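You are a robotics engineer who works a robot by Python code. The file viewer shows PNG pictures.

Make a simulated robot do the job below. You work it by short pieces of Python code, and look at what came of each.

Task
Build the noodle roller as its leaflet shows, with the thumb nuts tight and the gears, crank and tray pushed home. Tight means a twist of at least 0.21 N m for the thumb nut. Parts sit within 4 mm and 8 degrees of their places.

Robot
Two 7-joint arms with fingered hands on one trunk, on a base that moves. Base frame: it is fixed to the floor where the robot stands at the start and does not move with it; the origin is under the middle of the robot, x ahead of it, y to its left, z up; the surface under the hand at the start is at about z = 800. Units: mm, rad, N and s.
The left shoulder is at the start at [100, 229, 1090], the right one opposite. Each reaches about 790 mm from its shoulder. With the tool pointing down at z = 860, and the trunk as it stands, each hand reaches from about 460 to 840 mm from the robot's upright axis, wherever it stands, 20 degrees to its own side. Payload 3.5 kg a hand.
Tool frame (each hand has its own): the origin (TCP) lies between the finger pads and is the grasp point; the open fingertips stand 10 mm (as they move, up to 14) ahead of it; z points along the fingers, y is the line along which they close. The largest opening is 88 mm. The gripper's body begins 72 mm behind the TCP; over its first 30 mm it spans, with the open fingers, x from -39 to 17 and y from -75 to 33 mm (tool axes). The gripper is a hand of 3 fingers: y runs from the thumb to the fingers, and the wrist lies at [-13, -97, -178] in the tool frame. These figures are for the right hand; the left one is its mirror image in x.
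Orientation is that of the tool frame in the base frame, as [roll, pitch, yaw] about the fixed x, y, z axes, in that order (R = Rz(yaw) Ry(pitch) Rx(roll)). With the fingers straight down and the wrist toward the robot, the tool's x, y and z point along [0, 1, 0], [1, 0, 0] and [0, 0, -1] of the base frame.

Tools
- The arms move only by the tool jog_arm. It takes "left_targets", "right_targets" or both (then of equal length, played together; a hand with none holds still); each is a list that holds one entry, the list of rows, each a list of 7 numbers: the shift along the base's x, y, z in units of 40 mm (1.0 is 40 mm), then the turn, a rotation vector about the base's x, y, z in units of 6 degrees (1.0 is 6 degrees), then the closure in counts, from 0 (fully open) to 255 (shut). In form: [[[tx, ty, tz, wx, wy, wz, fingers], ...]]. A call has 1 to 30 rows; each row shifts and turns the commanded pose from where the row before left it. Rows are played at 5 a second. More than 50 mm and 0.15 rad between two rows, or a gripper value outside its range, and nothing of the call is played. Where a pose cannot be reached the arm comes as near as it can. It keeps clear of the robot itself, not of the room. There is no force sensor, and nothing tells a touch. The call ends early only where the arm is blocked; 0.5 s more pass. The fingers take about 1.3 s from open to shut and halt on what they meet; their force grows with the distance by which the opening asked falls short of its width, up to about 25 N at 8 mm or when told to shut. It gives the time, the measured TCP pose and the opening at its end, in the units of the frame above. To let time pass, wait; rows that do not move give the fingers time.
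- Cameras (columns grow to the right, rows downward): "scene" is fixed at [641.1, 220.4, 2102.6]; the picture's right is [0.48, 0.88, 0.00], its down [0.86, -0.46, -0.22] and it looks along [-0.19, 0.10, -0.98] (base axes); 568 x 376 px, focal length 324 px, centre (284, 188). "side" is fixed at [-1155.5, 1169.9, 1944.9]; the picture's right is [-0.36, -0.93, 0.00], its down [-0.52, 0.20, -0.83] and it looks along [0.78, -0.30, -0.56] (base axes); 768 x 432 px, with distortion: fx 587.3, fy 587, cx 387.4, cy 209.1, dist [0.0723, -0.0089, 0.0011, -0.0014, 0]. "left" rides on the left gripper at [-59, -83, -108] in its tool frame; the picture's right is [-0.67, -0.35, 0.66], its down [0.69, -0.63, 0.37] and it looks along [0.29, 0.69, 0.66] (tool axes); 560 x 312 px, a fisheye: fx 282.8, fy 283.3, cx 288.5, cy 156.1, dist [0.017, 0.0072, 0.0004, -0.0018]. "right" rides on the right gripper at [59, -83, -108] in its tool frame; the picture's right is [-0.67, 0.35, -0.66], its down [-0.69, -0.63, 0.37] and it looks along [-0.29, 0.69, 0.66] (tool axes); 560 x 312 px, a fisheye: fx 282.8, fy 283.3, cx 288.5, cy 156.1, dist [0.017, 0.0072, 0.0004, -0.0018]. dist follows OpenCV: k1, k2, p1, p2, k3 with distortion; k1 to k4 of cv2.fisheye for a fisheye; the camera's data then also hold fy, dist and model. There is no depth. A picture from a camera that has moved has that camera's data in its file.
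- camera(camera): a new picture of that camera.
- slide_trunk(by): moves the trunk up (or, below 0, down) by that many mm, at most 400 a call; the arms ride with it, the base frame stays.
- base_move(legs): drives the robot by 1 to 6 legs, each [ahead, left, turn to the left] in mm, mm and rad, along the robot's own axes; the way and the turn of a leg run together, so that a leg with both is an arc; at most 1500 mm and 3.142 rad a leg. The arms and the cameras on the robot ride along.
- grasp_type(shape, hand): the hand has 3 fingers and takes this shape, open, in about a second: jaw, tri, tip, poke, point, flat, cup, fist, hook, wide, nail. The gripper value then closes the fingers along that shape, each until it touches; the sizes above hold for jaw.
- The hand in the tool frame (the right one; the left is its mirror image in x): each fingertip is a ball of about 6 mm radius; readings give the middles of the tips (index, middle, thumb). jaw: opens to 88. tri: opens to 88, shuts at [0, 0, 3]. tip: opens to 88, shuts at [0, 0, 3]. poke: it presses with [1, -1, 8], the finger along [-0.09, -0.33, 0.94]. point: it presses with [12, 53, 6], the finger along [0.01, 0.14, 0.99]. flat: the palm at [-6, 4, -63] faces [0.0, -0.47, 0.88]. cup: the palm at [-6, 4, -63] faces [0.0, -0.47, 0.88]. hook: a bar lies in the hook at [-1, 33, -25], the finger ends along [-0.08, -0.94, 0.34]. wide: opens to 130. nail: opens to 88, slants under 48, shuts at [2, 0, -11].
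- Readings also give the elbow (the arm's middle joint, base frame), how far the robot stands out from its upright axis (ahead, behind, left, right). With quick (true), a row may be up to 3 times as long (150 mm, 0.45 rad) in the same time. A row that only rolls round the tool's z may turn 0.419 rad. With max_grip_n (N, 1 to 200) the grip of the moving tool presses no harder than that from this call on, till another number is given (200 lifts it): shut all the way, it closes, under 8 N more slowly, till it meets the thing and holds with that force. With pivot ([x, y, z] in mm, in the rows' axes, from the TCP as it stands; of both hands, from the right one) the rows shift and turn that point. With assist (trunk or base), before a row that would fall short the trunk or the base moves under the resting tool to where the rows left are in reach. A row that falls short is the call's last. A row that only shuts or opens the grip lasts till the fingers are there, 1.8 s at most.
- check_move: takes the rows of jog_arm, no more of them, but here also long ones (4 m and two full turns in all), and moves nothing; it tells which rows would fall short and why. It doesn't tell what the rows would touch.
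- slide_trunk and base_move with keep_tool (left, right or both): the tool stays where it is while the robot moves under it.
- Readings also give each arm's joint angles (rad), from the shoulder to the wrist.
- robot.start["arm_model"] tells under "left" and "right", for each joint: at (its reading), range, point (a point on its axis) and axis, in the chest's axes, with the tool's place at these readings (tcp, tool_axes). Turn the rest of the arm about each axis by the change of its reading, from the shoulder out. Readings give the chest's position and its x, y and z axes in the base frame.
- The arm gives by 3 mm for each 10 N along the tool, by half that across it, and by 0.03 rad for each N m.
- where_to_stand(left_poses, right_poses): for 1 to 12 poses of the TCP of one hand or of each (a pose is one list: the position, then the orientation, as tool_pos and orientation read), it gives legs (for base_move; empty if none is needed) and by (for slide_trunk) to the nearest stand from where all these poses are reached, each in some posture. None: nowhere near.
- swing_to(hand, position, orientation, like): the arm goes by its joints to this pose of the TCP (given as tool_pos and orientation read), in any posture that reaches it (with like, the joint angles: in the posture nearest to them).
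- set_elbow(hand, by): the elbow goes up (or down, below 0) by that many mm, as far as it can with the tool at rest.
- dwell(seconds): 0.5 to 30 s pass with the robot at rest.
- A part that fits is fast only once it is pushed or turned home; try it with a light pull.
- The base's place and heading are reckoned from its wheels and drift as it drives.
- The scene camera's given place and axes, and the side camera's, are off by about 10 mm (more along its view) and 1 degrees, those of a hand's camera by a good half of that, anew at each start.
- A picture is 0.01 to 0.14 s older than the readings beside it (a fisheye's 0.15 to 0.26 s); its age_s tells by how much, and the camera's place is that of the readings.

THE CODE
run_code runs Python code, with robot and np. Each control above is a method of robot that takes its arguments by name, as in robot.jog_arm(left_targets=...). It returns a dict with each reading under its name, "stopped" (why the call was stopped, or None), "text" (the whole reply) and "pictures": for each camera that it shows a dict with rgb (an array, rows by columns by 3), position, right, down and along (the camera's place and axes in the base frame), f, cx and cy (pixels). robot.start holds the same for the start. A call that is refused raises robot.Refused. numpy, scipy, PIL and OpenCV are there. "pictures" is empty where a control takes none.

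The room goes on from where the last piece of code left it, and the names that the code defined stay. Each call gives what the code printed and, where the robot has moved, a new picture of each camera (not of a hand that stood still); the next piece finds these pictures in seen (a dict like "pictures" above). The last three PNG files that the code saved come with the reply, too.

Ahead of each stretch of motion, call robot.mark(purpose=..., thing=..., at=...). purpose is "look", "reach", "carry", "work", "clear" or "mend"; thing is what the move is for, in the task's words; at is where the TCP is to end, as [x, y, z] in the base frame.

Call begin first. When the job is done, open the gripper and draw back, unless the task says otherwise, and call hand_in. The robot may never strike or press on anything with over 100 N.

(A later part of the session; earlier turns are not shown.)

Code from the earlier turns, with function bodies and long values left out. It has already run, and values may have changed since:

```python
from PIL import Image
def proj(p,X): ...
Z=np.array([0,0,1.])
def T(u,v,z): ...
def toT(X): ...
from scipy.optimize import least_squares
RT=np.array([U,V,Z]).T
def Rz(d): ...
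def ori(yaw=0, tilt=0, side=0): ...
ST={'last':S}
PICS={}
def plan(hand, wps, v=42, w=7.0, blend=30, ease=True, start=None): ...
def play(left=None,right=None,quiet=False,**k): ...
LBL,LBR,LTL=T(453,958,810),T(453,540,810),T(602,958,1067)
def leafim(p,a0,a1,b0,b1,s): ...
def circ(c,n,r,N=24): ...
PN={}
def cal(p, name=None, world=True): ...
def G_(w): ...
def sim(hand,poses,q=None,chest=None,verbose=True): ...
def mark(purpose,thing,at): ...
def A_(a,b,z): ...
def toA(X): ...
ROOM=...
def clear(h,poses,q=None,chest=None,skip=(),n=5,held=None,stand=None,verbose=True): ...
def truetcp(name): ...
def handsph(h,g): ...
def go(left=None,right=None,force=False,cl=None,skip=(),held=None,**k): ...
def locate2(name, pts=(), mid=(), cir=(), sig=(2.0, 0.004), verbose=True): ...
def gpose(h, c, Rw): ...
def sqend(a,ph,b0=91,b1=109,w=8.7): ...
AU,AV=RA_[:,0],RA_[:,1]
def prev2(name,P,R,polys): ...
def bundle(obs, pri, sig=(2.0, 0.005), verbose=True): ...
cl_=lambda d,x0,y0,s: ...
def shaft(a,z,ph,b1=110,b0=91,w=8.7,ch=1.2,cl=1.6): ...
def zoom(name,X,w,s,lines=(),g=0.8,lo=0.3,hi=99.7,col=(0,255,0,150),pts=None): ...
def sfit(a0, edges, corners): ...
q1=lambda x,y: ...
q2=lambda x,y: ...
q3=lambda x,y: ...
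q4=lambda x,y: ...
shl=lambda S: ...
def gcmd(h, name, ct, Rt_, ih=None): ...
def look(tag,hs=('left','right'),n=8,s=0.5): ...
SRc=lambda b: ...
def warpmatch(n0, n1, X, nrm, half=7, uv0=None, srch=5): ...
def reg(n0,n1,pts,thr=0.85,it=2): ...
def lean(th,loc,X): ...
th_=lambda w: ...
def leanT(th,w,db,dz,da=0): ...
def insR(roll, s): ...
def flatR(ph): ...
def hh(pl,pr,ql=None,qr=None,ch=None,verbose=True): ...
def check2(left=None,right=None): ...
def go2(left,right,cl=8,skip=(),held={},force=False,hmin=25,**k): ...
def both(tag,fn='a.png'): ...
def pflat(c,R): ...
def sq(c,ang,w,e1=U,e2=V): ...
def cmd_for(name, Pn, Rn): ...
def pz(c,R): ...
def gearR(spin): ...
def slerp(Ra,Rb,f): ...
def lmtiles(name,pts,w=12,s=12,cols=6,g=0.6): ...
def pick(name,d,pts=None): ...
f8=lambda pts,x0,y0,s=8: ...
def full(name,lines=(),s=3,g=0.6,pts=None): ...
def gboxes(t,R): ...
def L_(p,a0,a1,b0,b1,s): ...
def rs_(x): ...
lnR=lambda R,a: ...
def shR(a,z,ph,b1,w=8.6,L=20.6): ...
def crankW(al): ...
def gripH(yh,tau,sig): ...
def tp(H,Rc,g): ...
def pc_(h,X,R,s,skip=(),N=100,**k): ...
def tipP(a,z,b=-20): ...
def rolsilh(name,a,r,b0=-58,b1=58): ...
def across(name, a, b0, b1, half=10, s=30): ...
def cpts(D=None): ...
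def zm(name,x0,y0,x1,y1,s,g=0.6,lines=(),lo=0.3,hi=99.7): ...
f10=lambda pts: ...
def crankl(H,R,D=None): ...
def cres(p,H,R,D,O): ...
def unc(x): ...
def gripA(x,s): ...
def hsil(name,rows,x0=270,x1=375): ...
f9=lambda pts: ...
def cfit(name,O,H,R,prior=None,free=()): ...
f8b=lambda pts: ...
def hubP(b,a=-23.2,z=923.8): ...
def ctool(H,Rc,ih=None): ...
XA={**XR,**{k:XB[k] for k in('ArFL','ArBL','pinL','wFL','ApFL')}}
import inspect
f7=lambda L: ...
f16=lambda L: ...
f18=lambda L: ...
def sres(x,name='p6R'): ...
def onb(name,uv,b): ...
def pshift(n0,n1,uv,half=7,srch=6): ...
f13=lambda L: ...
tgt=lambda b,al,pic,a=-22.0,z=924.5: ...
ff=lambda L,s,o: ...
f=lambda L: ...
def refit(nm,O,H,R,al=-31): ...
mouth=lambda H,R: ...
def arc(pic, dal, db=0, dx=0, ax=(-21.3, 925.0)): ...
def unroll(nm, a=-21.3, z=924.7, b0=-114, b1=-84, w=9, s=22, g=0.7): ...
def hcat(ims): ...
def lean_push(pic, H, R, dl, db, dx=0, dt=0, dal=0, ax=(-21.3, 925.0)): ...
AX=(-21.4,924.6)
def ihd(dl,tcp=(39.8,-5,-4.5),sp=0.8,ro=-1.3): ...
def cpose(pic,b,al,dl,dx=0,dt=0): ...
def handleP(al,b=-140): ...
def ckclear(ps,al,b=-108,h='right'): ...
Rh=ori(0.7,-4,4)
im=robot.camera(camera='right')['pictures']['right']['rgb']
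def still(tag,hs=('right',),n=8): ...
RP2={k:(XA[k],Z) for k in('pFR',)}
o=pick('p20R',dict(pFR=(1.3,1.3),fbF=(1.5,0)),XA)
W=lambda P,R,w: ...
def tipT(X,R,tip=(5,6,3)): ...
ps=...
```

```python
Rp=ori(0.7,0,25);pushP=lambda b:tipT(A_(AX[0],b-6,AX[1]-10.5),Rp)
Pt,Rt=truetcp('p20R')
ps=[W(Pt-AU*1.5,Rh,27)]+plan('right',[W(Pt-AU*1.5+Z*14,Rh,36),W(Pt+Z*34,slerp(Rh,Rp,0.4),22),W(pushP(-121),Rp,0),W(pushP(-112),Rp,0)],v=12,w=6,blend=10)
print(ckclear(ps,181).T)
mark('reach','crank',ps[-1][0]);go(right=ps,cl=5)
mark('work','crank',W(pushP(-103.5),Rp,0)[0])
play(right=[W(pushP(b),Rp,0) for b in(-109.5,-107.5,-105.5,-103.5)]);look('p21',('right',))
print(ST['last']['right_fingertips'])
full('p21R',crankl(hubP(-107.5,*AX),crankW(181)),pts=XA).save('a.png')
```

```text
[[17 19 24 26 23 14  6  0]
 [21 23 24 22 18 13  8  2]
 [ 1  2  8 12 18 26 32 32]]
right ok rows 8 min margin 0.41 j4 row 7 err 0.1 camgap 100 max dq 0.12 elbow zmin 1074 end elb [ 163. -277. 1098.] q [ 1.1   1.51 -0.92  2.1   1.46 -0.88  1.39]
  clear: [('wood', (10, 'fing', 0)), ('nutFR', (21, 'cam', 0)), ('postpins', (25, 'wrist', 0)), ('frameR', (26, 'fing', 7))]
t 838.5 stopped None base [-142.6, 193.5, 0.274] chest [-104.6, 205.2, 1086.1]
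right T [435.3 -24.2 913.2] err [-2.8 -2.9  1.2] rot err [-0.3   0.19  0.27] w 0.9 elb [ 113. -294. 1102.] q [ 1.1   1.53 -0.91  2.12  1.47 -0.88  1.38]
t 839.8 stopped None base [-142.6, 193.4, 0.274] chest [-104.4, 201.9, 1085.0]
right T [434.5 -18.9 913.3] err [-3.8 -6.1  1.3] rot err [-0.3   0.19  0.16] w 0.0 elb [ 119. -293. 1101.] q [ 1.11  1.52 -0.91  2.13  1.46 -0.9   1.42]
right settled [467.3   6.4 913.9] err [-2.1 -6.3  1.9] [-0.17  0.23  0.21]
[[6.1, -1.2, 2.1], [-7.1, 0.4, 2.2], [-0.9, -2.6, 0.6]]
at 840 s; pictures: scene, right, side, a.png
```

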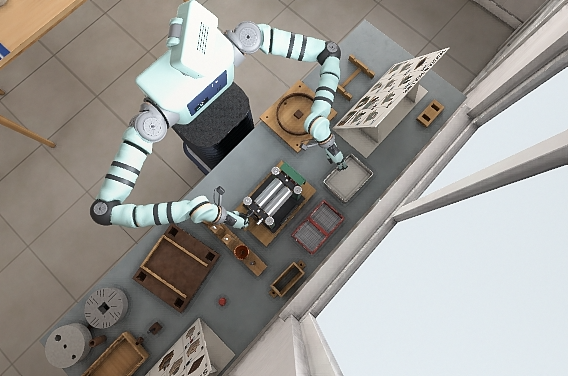

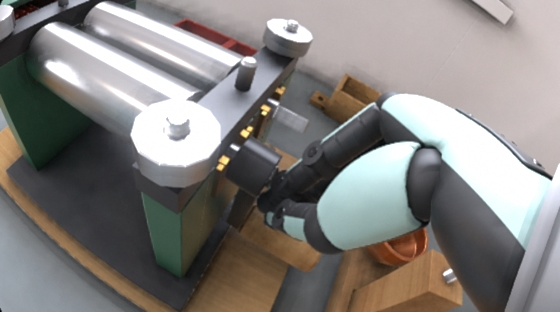

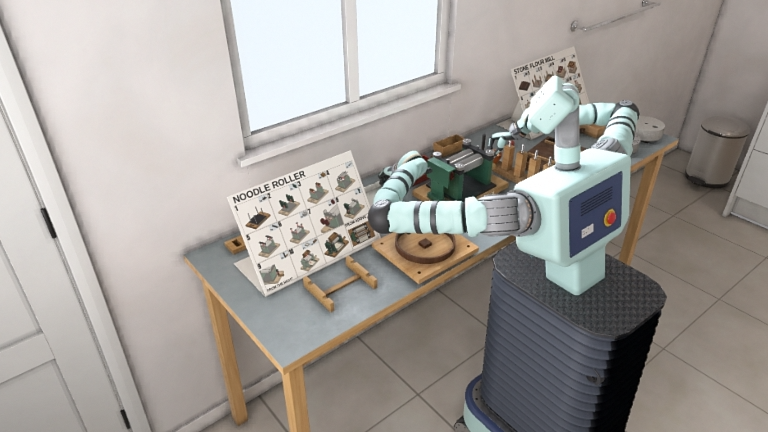

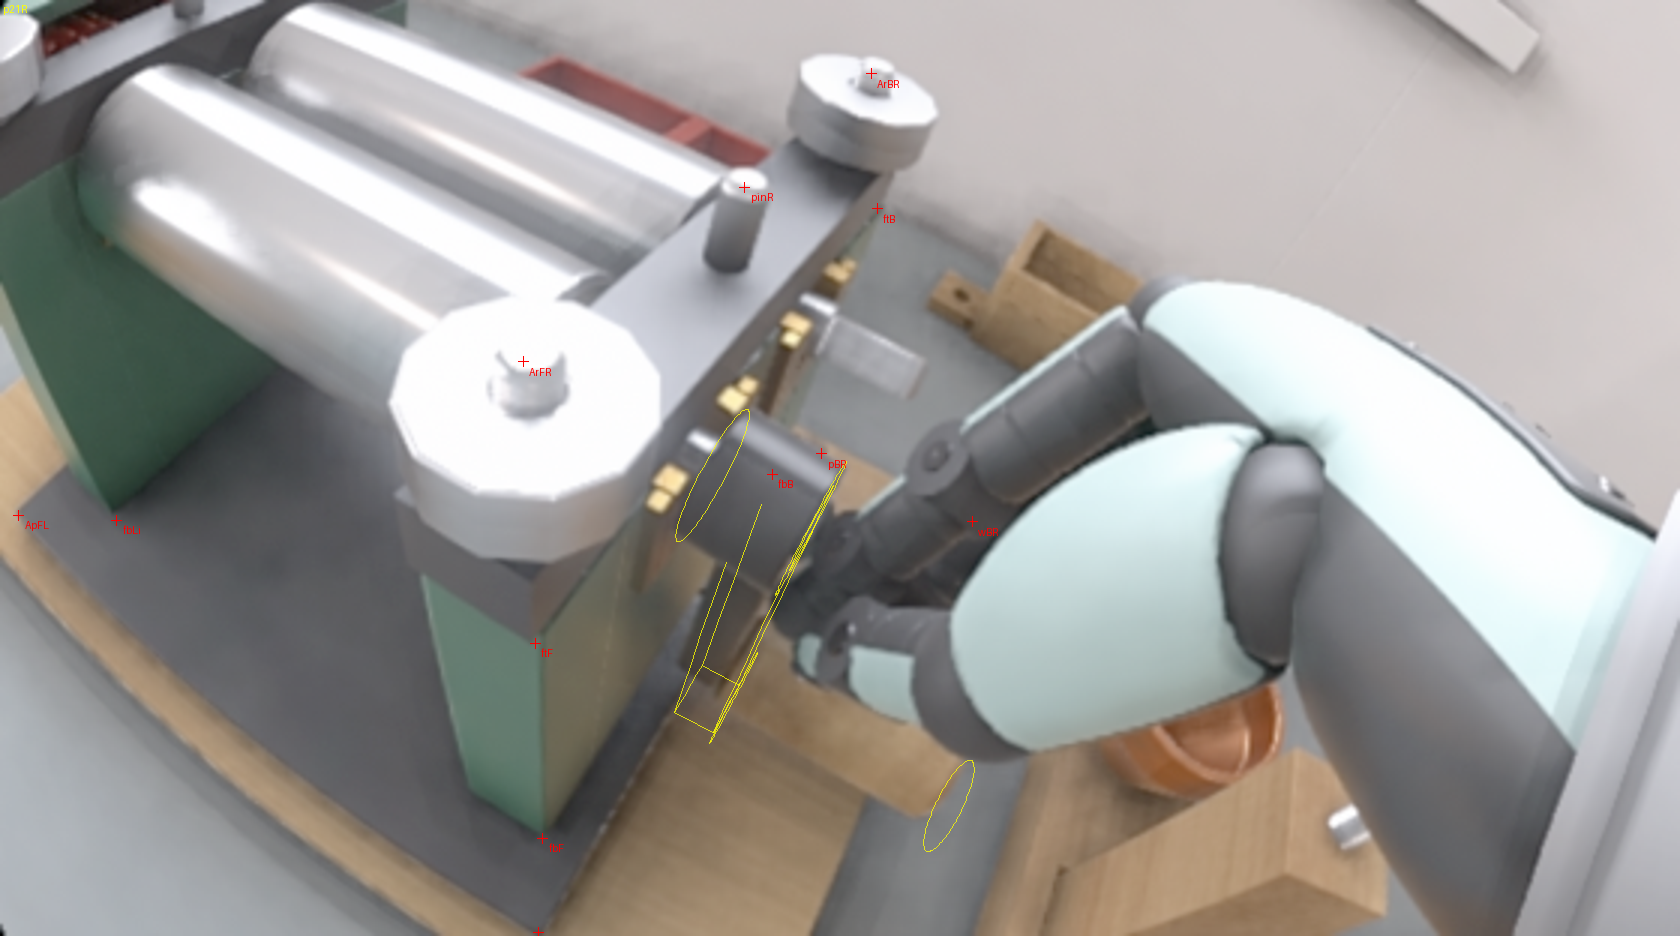

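```python
lmtiles('p21R',XA).save('a.png')
o=pick('p21R',dict(ArFR=(2.5,-2),ArBR=(1.5,-1.5),pinR=(0.5,-1.8),fbF=(0.3,-1.5),fbLi=(-0.5,-2.5),ftF=(0,-1)),XA)
locate2('p21R',pts=[(XA[k],o[k],1) for k in o],sig=(2.0,0.005))
zm('p21R',205,120,335,290,9,g=0.45,lines=crankl(hubP(-107,*AX),crankW(188))).save('b.png')
```

```text
locate p21R [-0.   0.7 -0.4] [ 0.41 -0.06 -0.03] [-1.1  0.1 -0.1 -0.   0.9  0.1 -0.5  0.   0.1  0.4  0.7 -0.4]
at 840 s; pictures: a.png, b.png
```

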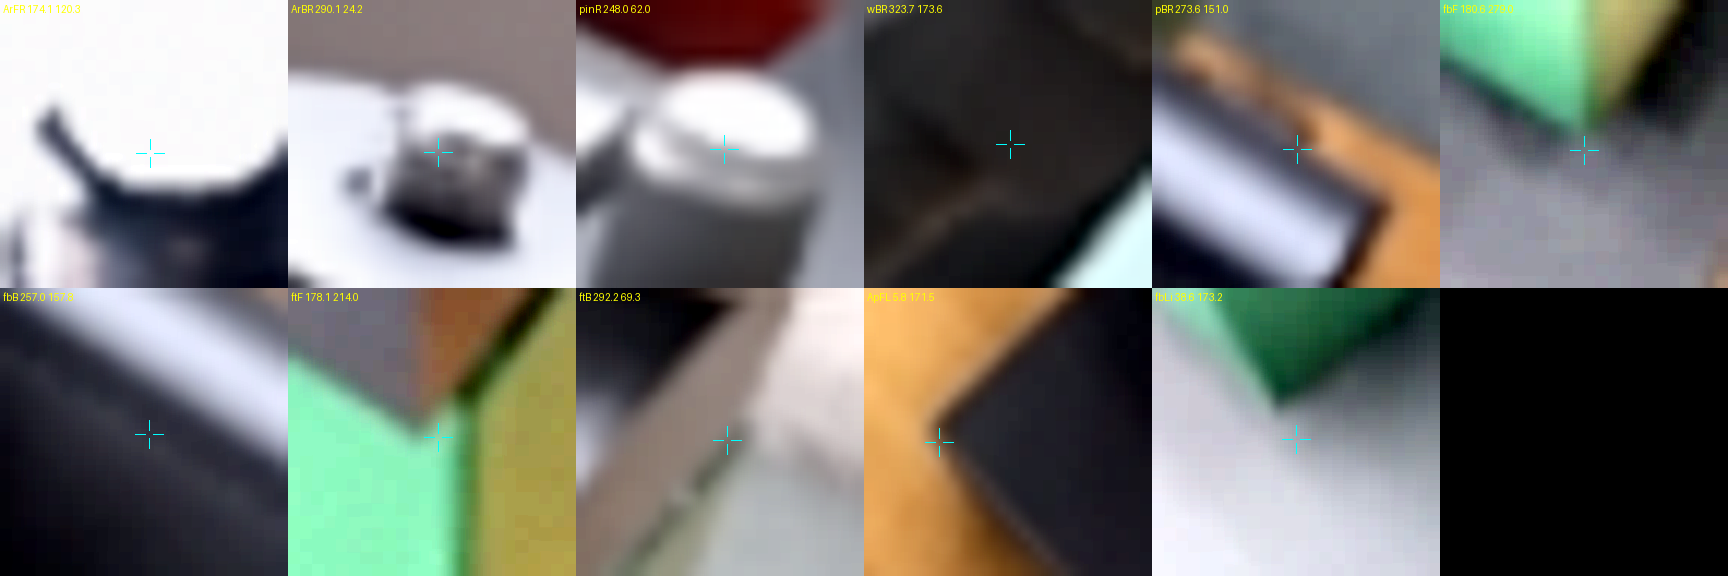

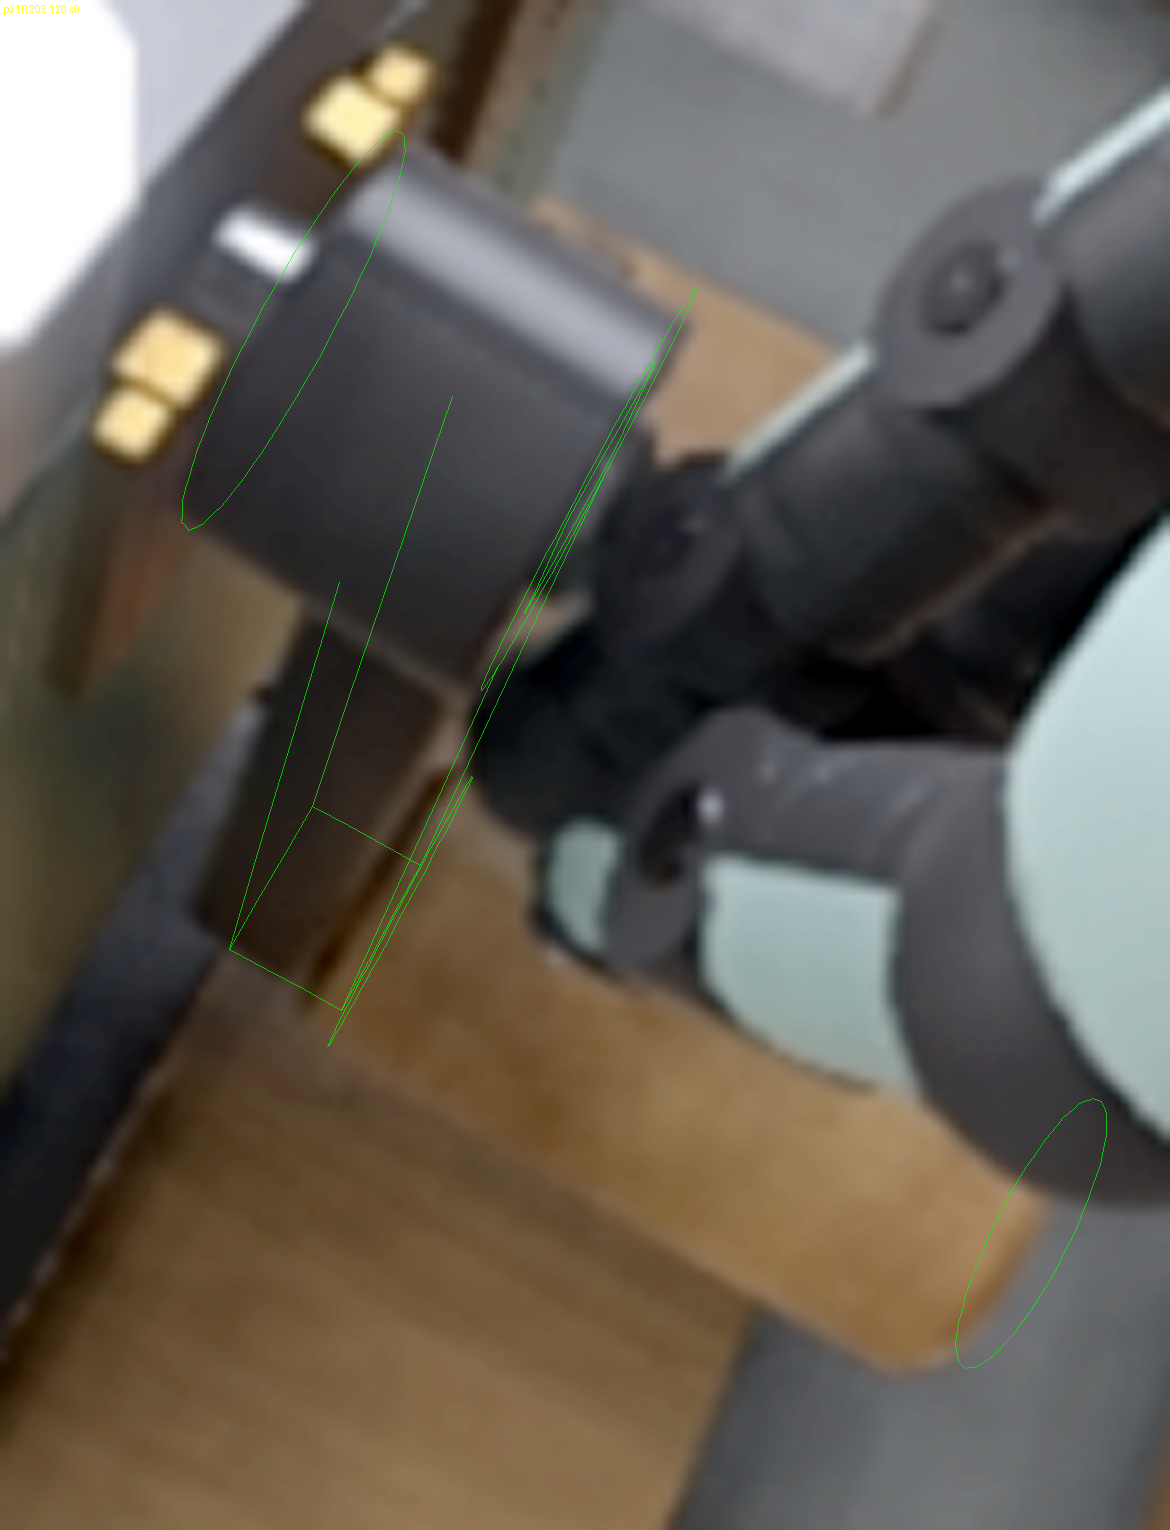

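```python
W=lambda P,R,w:(*cmd_for('p20R',P,R),G_(w))
ps=plan('right',[W(pushP(-115),Rp,0),W(A_(-16,-139,897),slerp(Rh,Rp,0.4),40),W(A_(-14,-141,874),Rh,42),W(A_(-14,-141,857),Rh,37),W(A_(-22.6,-141,856),Rh,27)],v=10,w=6,blend=8)
print(ckclear(ps,188,-106.5).T)
mark('work','crank',ps[-1][0]);go(right=ps,cl=5);look('p22',('right',))
reg('p20R','p22R',RP2);print(toA(truetcp('p22R')[0]).round(1))
zm('p22R',195,0,395,240,6,g=0.45,lines=crankl(hubP(-106.5,*AX),crankW(180))).save('a.png')
```

```text
[[-1  7 18 25 26 25 21 19 20 20]
 [ 0  8 15 24 27 28 27 24 23 22]
 [32 29 24 21 17 12  9  7  0 -6]]
right ok rows 10 min margin 0.40 j4 row 0 err 0.1 camgap 100 max dq 0.10 elbow zmin 1072 end elb [ 205. -257. 1073.] q [ 1.2   1.34 -1.06  2.06  1.34 -1.29  1.49]
  clear: [('wood', (9, 'fing', 9)), ('nutFR', (19, 'cam', 8)), ('frameR', (22, 'fing', 0)), ('rod-54-74', (24, 'cam', 7))]
t 842.9 stopped None base [-142.6, 193.5, 0.274] chest [-104.7, 204.0, 1085.2]
right T [439.7 -42.5 853.9] err [-2.9 -3.9  0.6] rot err [ 0.02 -0.02 -0.23] w 26.4 elb [ 158. -276. 1074.] q [ 1.18  1.37 -1.04  2.08  1.34 -1.28  1.49]
right settled [472.1 -16.8 855. ] err [-2.3 -3.8  1.7] [ 0.03 -0.07 -0.11]
locate p22R [-0.9  0.3  0.8] [-0.16  0.05  0.08] [ 0.  -0.3  0.2  0.2 -0.1 -0.  -0.3 -0.   0.1  0. ]
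['pFR', 'fbF', 'ftF', 'fbFi', 'bk']
[ -23.8 -142.7  855.8]
at 844 s; pictures: scene, right, side, a.png
```

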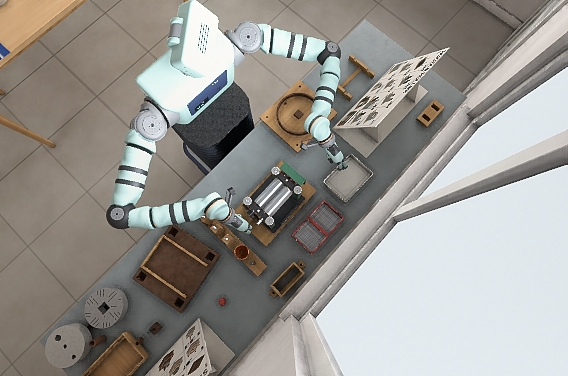

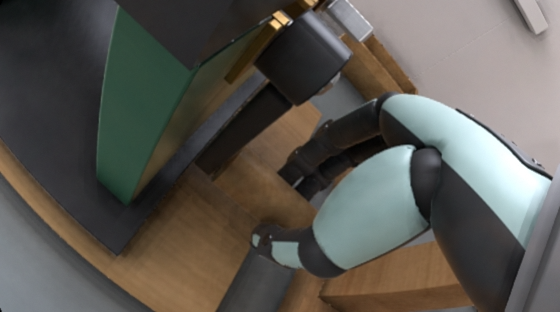

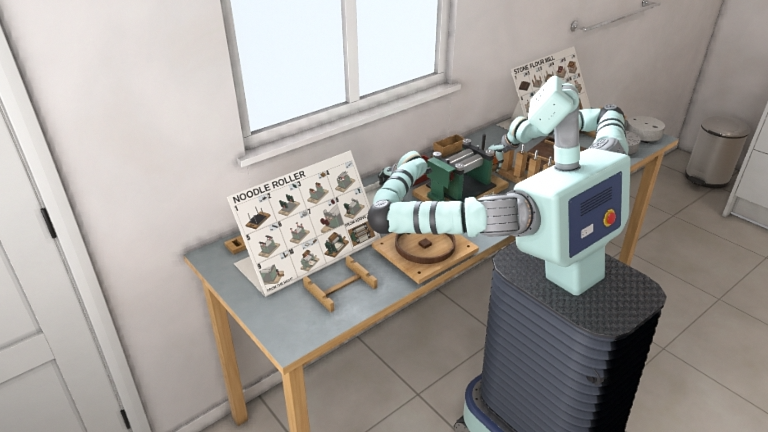

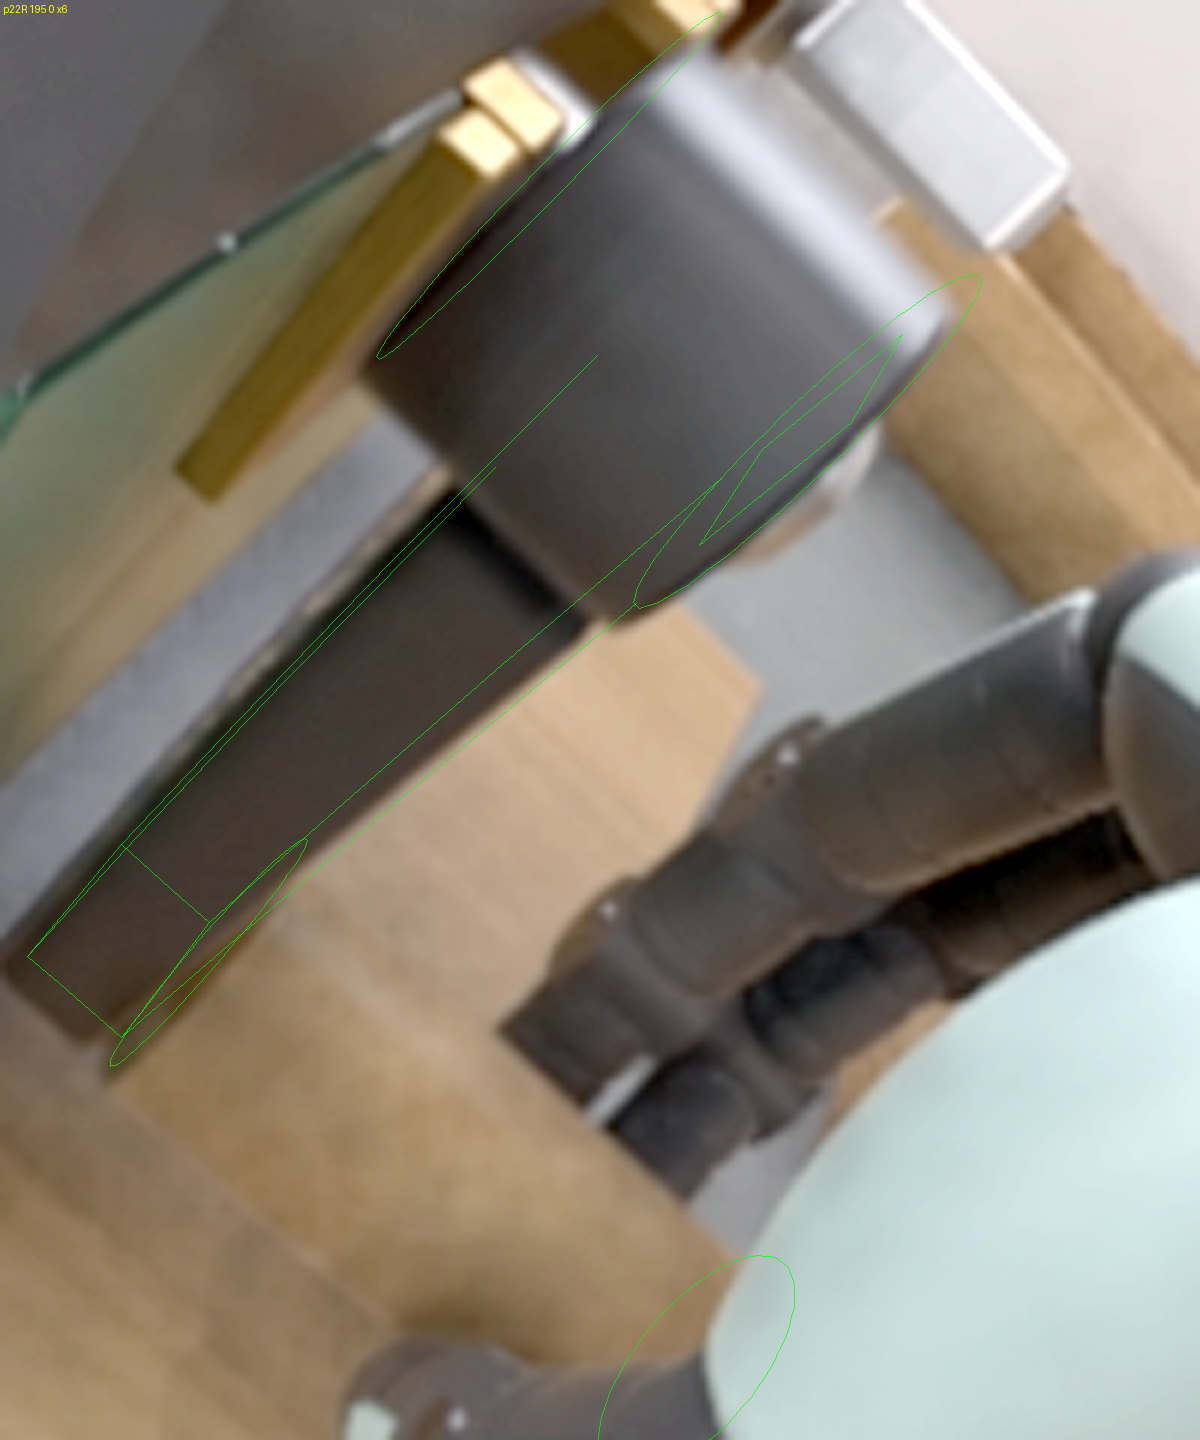

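```python
print([k for k in PICS if 'leaf' in k.lower()]); print({k:(toT(v[0]).round(0),v[1]) for k,v in ROOM.items() if k in('hopper','sieve','rackpin','bowl','wall','sill','redcap','tray','rack')})
hc=T(733,-55,830);L=[]
for nm,q in PICS.items():
    if q['cam'] in('left','right'):
        c=cal(nm);v=hc-c['position']
        if v@c['along']>0 and np.linalg.norm(v)<520:
            uv=proj(c,hc)[0]
            if 20<uv[0]<540 and 20<uv[1]<292 and not(q['cam']=='right' and uv[0]>290 and uv[1]>95): L.append((round(np.linalg.norm(v)),nm,q['stand'],toT(c['position']).round(0).tolist(),uv.round(0).tolist()))
for l in sorted(L)[:40]: print(l)
```

```text
['leafA', 'leafB']
{'wall': (array([ 856.,  250., 1250.]), array([  44., 1750., 1250.])), 'sill': (array([ 804.,  385., 1039.]), array([ 26.5, 535. ,  11. ])), 'rack': (array([ 446., -100.,  809.]), array([201.5,  27.5,   9. ])), 'rackpin': (array([599., -98., 857.]), array([ 5.,  5., 57.])), 'tray': (array([649., 408., 812.]), array([65. , 92. , 12.5])), 'sieve': (array([688., 172., 818.]), array([57.5, 97.5, 17.5])), 'hopper': (array([735., -55., 825.]), array([35., 90., 25.])), 'bowl': (array([541., -99., 830.]), array([31., 31., 30.])), 'redcap': (array([ 609., -286.,  809.]), array([14., 14.,  9.]))}
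(261, 'b3a', 2, [551.0, -172.0, 977.0], [249.0, 57.0])
(359, 'n1p', 3, [549.0, 147.0, 1063.0], [215.0, 62.0])
(368, 'p20R', 8, [404.0, 34.0, 969.0], [380.0, 73.0])
(370, 'n1l', 3, [544.0, 148.0, 1074.0], [221.0, 74.0])
(371, 'n1q1', 3, [528.0, 149.0, 1063.0], [251.0, 88.0])
(372, 'n1r', 3, [528.0, 150.0, 1064.0], [250.0, 87.0])
(373, 'p22R', 8, [398.0, 31.0, 967.0], [375.0, 71.0])
(377, 'p18R', 8, [395.0, 34.0, 971.0], [373.0, 76.0])
(407, 'f2l', 1, [419.0, 150.0, 987.0], [213.0, 268.0])
(412, 'n3_R', 8, [423.0, -37.0, 1102.0], [189.0, 79.0])
(413, 'm1R', 8, [456.0, 49.0, 1118.0], [155.0, 73.0])
(424, 'c2g', 3, [440.0, 145.0, 1061.0], [209.0, 271.0])
(425, 'c2f', 3, [451.0, 148.0, 1076.0], [196.0, 269.0])
(435, 'c2e', 3, [439.0, 146.0, 1080.0], [214.0, 266.0])
(436, 'fr3', 3, [424.0, 146.0, 1063.0], [234.0, 22.0])
(437, 'fr4', 3, [422.0, 145.0, 1063.0], [233.0, 21.0])
(437, 'fr4b', 3, [422.0, 145.0, 1063.0], [233.0, 21.0])
(444, 'c2d', 3, [441.0, 147.0, 1097.0], [225.0, 267.0])
(449, 'c2h', 3, [442.0, 146.0, 1107.0], [235.0, 274.0])
(450, 'fr6', 3, [400.0, 138.0, 1062.0], [269.0, 49.0])
(450, 'fr6b', 3, [400.0, 138.0, 1062.0], [270.0, 49.0])
(465, 'bl6', 5, [536.0, 298.0, 1060.0], [309.0, 86.0])
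(467, 'bl5', 5, [534.0, 296.0, 1064.0], [308.0, 88.0])
(467, 'f2k', 1, [408.0, 151.0, 1095.0], [310.0, 259.0])
(470, 'bl4', 5, [532.0, 296.0, 1069.0], [310.0, 93.0])
(476, 'b2a', 2, [488.0, -62.0, 1238.0], [187.0, 135.0])
(477, 'f2j', 1, [408.0, 150.0, 1112.0], [317.0, 258.0])
(478, 'l8L', 8, [557.0, 345.0, 1022.0], [476.0, 111.0])
(481, 'f2i', 1, [402.0, 150.0, 1112.0], [317.0, 254.0])
(482, 'f2h', 1, [411.0, 152.0, 1122.0], [315.0, 265.0])
(482, 'l5L', 8, [513.0, 327.0, 1026.0], [489.0, 83.0])
(483, 'l7L', 8, [513.0, 327.0, 1027.0], [488.0, 82.0])
(484, 'n1b', 3, [265.0, 36.0, 914.0], [417.0, 73.0])
(485, 'l2L', 8, [514.0, 330.0, 1026.0], [489.0, 84.0])
(486, 'l3L', 8, [513.0, 332.0, 1027.0], [489.0, 85.0])
(486, 'l9L', 8, [558.0, 354.0, 1024.0], [477.0, 112.0])
(487, 'l6L', 8, [512.0, 331.0, 1027.0], [489.0, 84.0])
(487, 'n1e', 3, [262.0, 33.0, 915.0], [416.0, 72.0])
(487, 'n1f', 3, [262.0, 33.0, 915.0], [416.0, 72.0])
(488, 'n1c', 3, [265.0, 36.0, 938.0], [405.0, 80.0])
at 844 s; pictures: none, as the robot has not moved
```

```python
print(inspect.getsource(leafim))
im=L_(PICS['leafB'],-10,520,-10,380,3);print(im.size);im.save('a.png')
def around(nm,X,w=45,s=6,lines=(),g=0.6):
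    uv=proj(cal(nm),X)[0];x0,y0=int(np.clip(uv[0]-w,0,560-2*w)),int(np.clip(uv[1]-w,0,312-2*w));return zm(nm,x0,y0,x0+2*w,y0+2*w,s,lines=lines,g=g)
def vcat(ims):
    o=Image.new('RGB',(max(i.width for i in ims),sum(i.height for i in ims)));y=0
    for i in ims: o.paste(i,(0,y));y+=i.height
    return o
vcat([hcat([around(n,hc,w,s) for n,w,s in row]) for row in ((('b3a',100,3),('n1p',75,4),('n3_R',75,4)),(('m1R',75,4),('p19R',75,4),('b2a',75,4)))]).save('b.png')
```

```text
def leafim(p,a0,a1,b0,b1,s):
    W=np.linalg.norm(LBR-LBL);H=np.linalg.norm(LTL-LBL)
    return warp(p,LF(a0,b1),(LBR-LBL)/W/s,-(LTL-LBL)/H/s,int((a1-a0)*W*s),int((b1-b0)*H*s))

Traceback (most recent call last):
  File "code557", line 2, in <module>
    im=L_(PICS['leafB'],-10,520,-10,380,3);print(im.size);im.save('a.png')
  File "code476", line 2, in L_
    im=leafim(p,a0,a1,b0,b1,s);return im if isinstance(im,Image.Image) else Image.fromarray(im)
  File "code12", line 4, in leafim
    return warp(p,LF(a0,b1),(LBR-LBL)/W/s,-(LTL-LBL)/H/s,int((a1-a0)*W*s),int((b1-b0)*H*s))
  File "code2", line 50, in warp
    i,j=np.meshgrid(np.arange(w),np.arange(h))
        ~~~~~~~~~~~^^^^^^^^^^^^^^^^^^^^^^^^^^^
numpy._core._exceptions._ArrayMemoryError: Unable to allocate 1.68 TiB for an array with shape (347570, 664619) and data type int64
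at 844 s; pictures: none, as the robot has not moved
```

```python
W_=np.linalg.norm(LBR-LBL);H_=np.linalg.norm(LTL-LBL);print(W_,H_)
L_(PICS['leafB'],0,1,0,1,3.5).save('a.png')
L_(cal('t0L'),0.2,1,0,0.36,5).save('c.png')
def around(nm,X,w=45,s=6,lines=(),g=0.6):
    uv=proj(cal(nm),X)[0];x0,y0=int(np.clip(uv[0]-w,0,560-2*w)),int(np.clip(uv[1]-w,0,312-2*w));return zm(nm,x0,y0,x0+2*w,y0+2*w,s,lines=lines,g=g)
def vcat(ims):
    o=Image.new('RGB',(max(i.width for i in ims),sum(i.height for i in ims)));y=0
    for i in ims: o.paste(i,(0,y));y+=i.height
    return o
vcat([hcat([around(n,hc,w,s) for n,w,s in row]) for row in ((('b3a',100,3),('n1p',75,4),('n3_R',75,4)),(('m1R',75,4),('p19R',75,4),('b2a',75,4)))]).save('b.png')
```

```text
417.99999999999994 297.06901555025894
at 844 s; pictures: a.png, c.png, b.png
```

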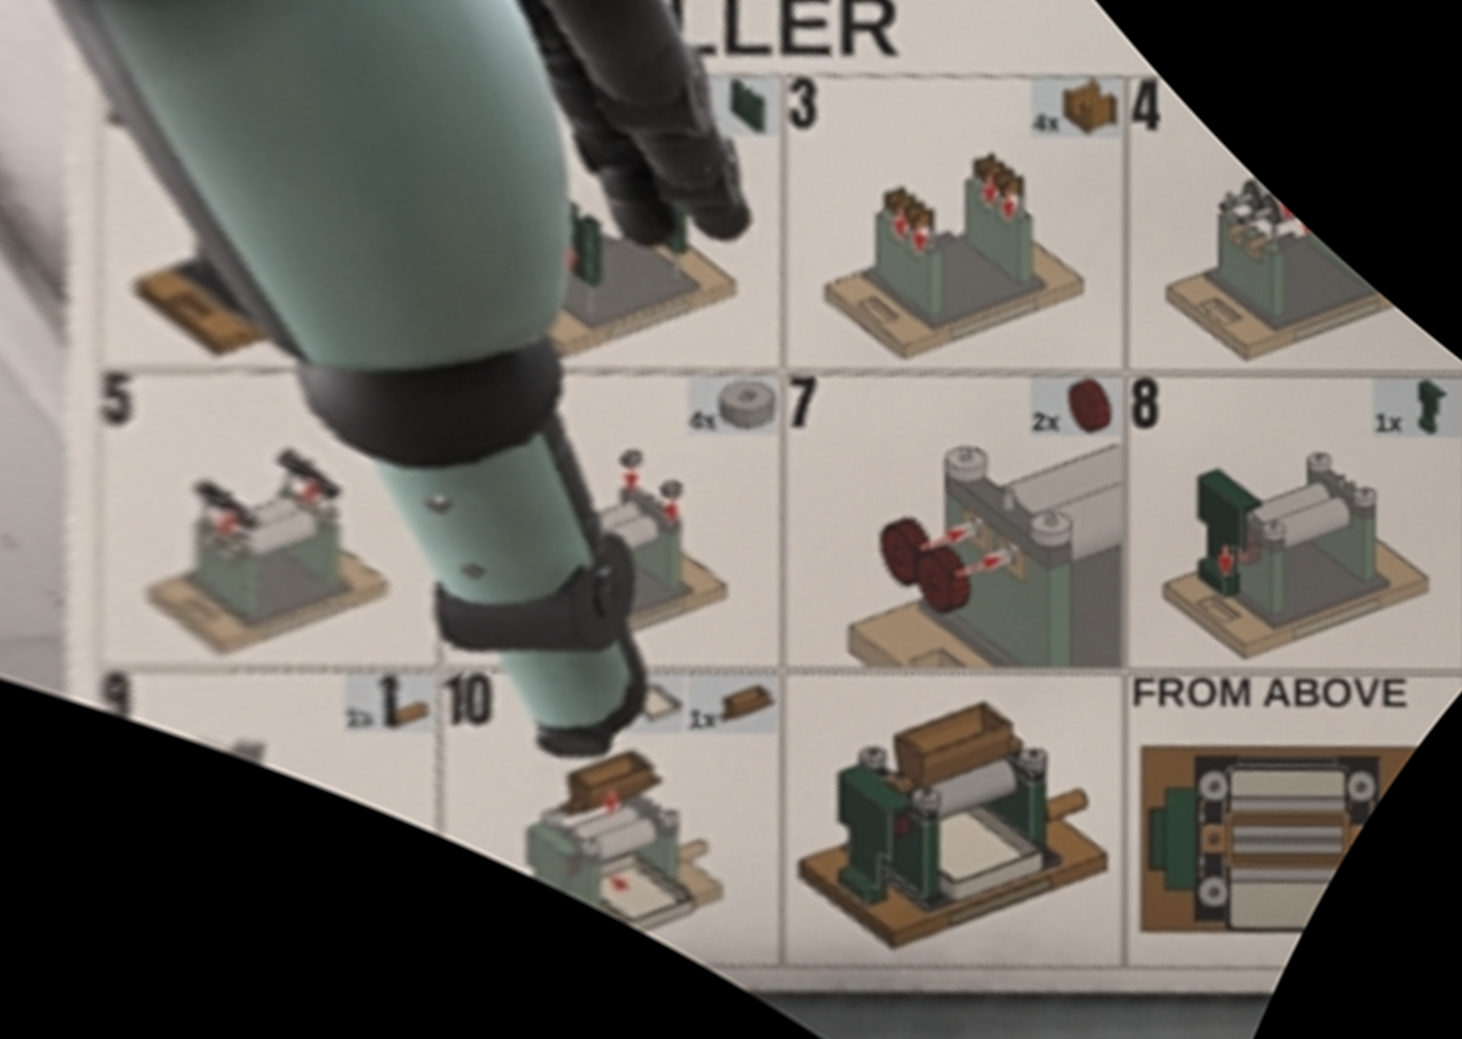

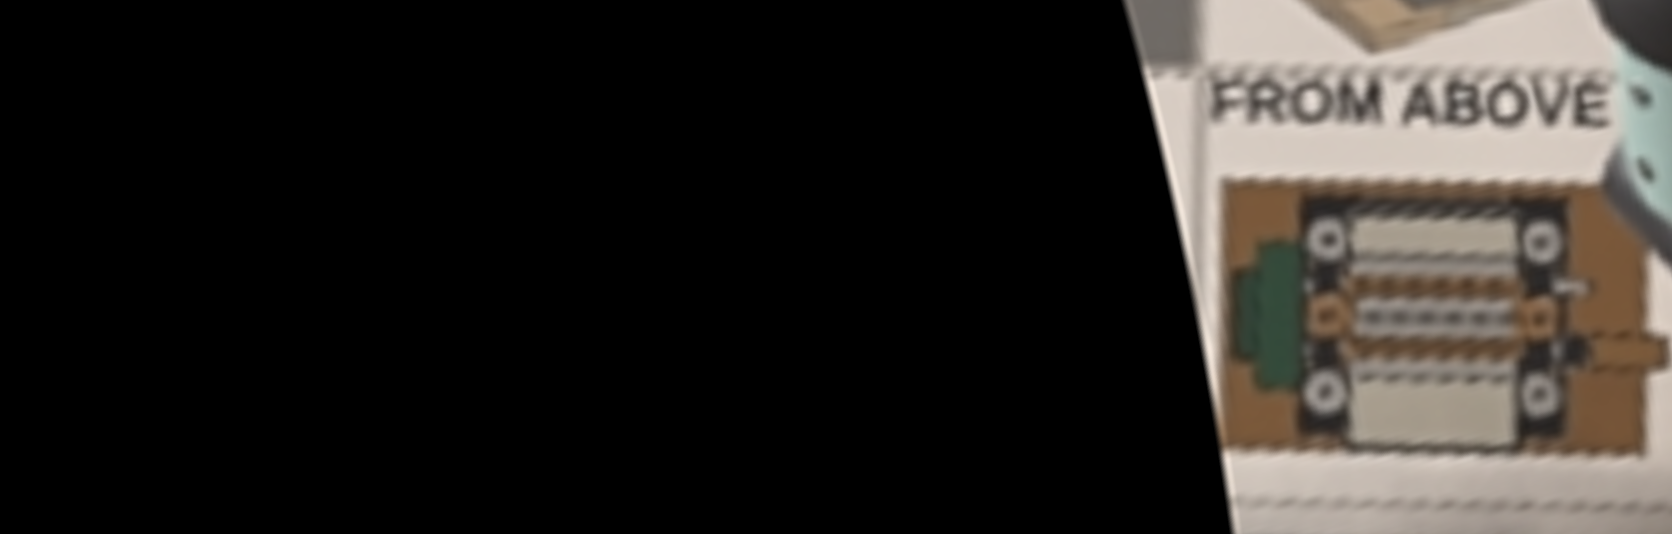

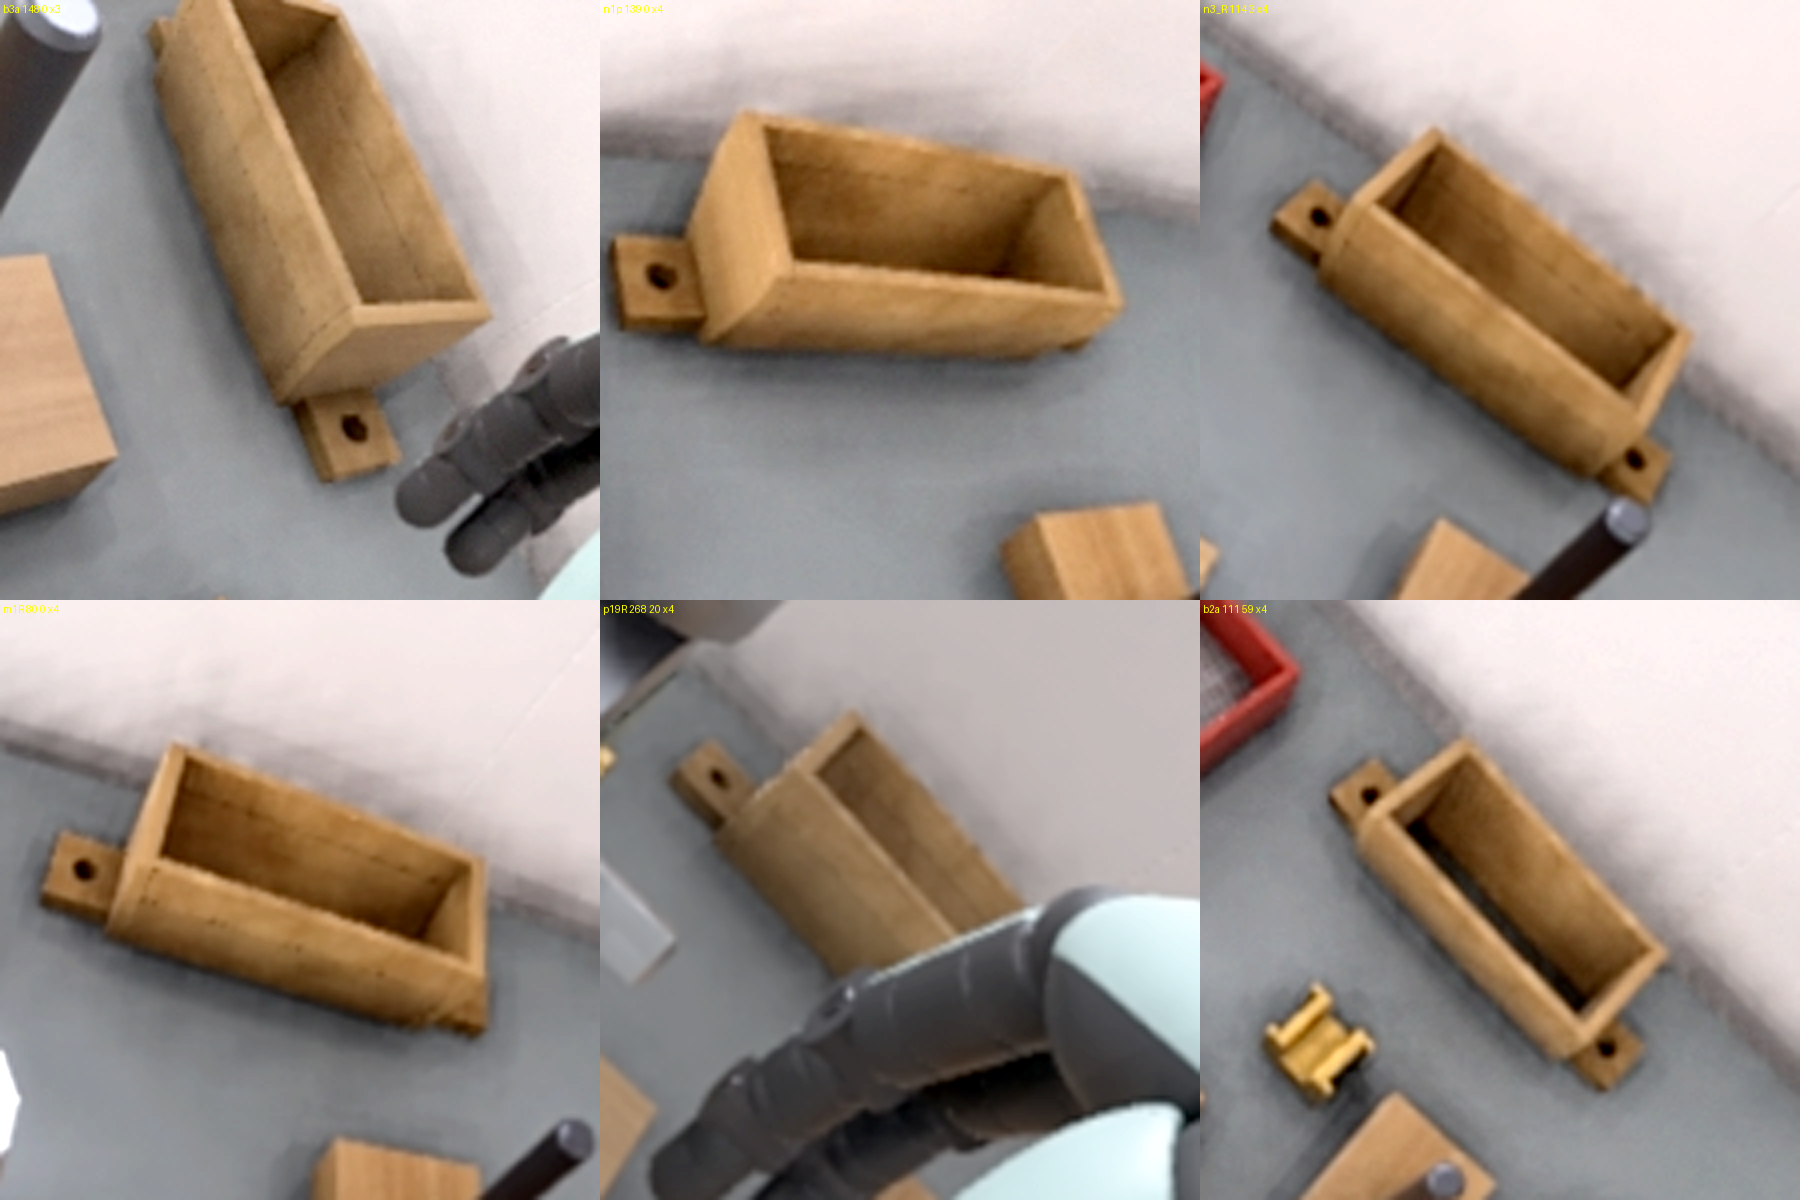

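```python
cf=lambda d,s,o,off:{k:(np.array(v,float)-off+.5)/s-.5+o for k,v in d.items()}
HO={'b3a':cf(dict(nR=(356,307),fR=(492,318),eRn=(332,478),eRf=(400,462),hR=(354,428)),3,[148,0],[0,0]),
'n1p':cf(dict(fL=(745,110),nL=(780,275),fR=(1077,168),nR=(1124,305),eLf=(617,235),eLn=(622,315),hL=(661,275)),4,[139,0],[600,0]),
'n3_R':cf(dict(fL=(1436,125),nL=(1355,200),fR=(1692,332),nR=(1635,418),eLf=(1318,178),eLn=(1275,218),hL=(1320,216),hR=(1635,459),eRf=(1672,460)),4,[114,3],[1200,0]),
'm1R':cf(dict(fL=(173,743),nL=(140,862),fR=(487,862),nR=(486,980),eLf=(62,830),eLn=(42,893),hL=(85,869)),4,[80,0],[0,600]),
'b2a':cf(dict(fL=(1463,738),nL=(1375,810),fR=(1668,952),nR=(1585,1040),hL=(1370,795),hR=(1607,1048),eLf=(1378,757),eLn=(1333,793),eRf=(1643,1050),eRn=(1610,1087)),4,[111,59],[1200,600]),
'p19R':cf(dict(fL=(855,708),nL=(795,772),eLf=(712,738),eLn=(676,772),hL=(717,777)),4,[268,20],[600,600])}
HD=dict(L=62.,W=26.,H=50.,Le=87.,We=13.,he=9.,sh=74.5,Wb=15.,Hv=32.,t=4.)
def hpts(D=None):
    D=D or HD;o={}
    for s,k in((1,'L'),(-1,'R')):
        o['h'+k]=[0,s*D['sh'],D['he']]
        for t,j in((1,'f'),(-1,'n')): o[j+k]=[t*D['W'],s*D['L'],D['H']];o['e'+k+j]=[t*D['We'],s*D['Le'],D['he']];o['b'+k+j]=[t*D['Wb'],s*D['L'],0];o['k'+k+j]=[t*D['W'],s*D['L'],D['Hv']]
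    return {k:np.array(v,float) for k,v in o.items()}
def hopl(c,R,D=None):
    D=D or HD;P=hpts(D);f=lambda ks:np.array([P[k] for k in ks])@R.T+c
    o=[f(['fL','fR','nR','nL','fL'])]+[f(['f'+k,'k'+k+'f','b'+k+'f','b'+k+'n','k'+k+'n','n'+k]) for k in'LR']+[f(['bLn','bRn']),f(['kLn','kRn'])]
    for s in(1,-1): o+=[np.array([[D['We'],s*D['L'],D['he']],[D['We'],s*D['Le'],D['he']],[-D['We'],s*D['Le'],D['he']],[-D['We'],s*D['L'],D['he']]])@R.T+c,np.array([[-D['We'],s*D['Le'],D['he']],[-D['We'],s*D['Le'],0],[-D['We'],s*D['L'],0]])@R.T+c,circ(c+R@[0,s*D['sh'],D['he']],R[:,2],4.5)]
    return o
ks=['L','W','H','Le','We','he','sh'];ns=list(HO);PN0={n:PN.get(n,np.zeros(6)).copy() for n in ns}
def hres(x):
    D=dict(HD);D.update(zip(ks,x[3:10]));c=T(x[0],x[1],800);R=RT@Rz(x[2]);P=hpts(D);o=[]
    for i,n in enumerate(ns):
        d=x[10+6*i:16+6*i];PN[n]=PN0[n]+d;p=cal(n);sg=1.5 if PICS[n]['stand']==8 else 6
        o+=[((proj(p,np.array([P[k] for k in HO[n]])@R.T+c)-np.array(list(HO[n].values())))/0.6).ravel(),d[:2]/sg,d[2:3]/1.5,d[3:]/0.005]
    return np.concatenate(o+[[(x[9]-74.6)/0.3]])
s=least_squares(hres,np.r_[733,-55,-2,[HD[k] for k in ks],np.zeros(36)],x_scale=np.r_[np.ones(10),np.tile([1,1,1,.003,.003,.003],6)],loss='soft_l1');hres(s.x)
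print(s.x[:3].round(1),dict(zip(ks,s.x[3:10].round(1))),np.sqrt(np.diag(np.linalg.inv(s.jac.T@s.jac)))[:10].round(1),s.fun.std());HD.update(zip(ks,s.x[3:10]));HC=T(s.x[0],s.x[1],800);HR=RT@Rz(s.x[2])
hcat([around('b3a',hc,110,4,lines=hopl(HC,HR)),around('n1p',hc,75,6,lines=hopl(HC,HR))]).save('a.png')
hcat([around('b3a',T(733,-125,825),50,9),around('n1p',T(735,15,825),45,10)]).save('b.png')
```

```text
[729.8 -55.1  -3.1] {'L': np.float64(60.7), 'W': np.float64(28.1), 'H': np.float64(52.6), 'Le': np.float64(86.7), 'We': np.float64(14.0), 'he': np.float64(10.9), 'sh': np.float64(74.6)} [2.5 1.4 0.3 0.4 0.4 1.8 0.6 0.3 2.1 0.3] 1.0424796821783995
at 844 s; pictures: a.png, b.png
```

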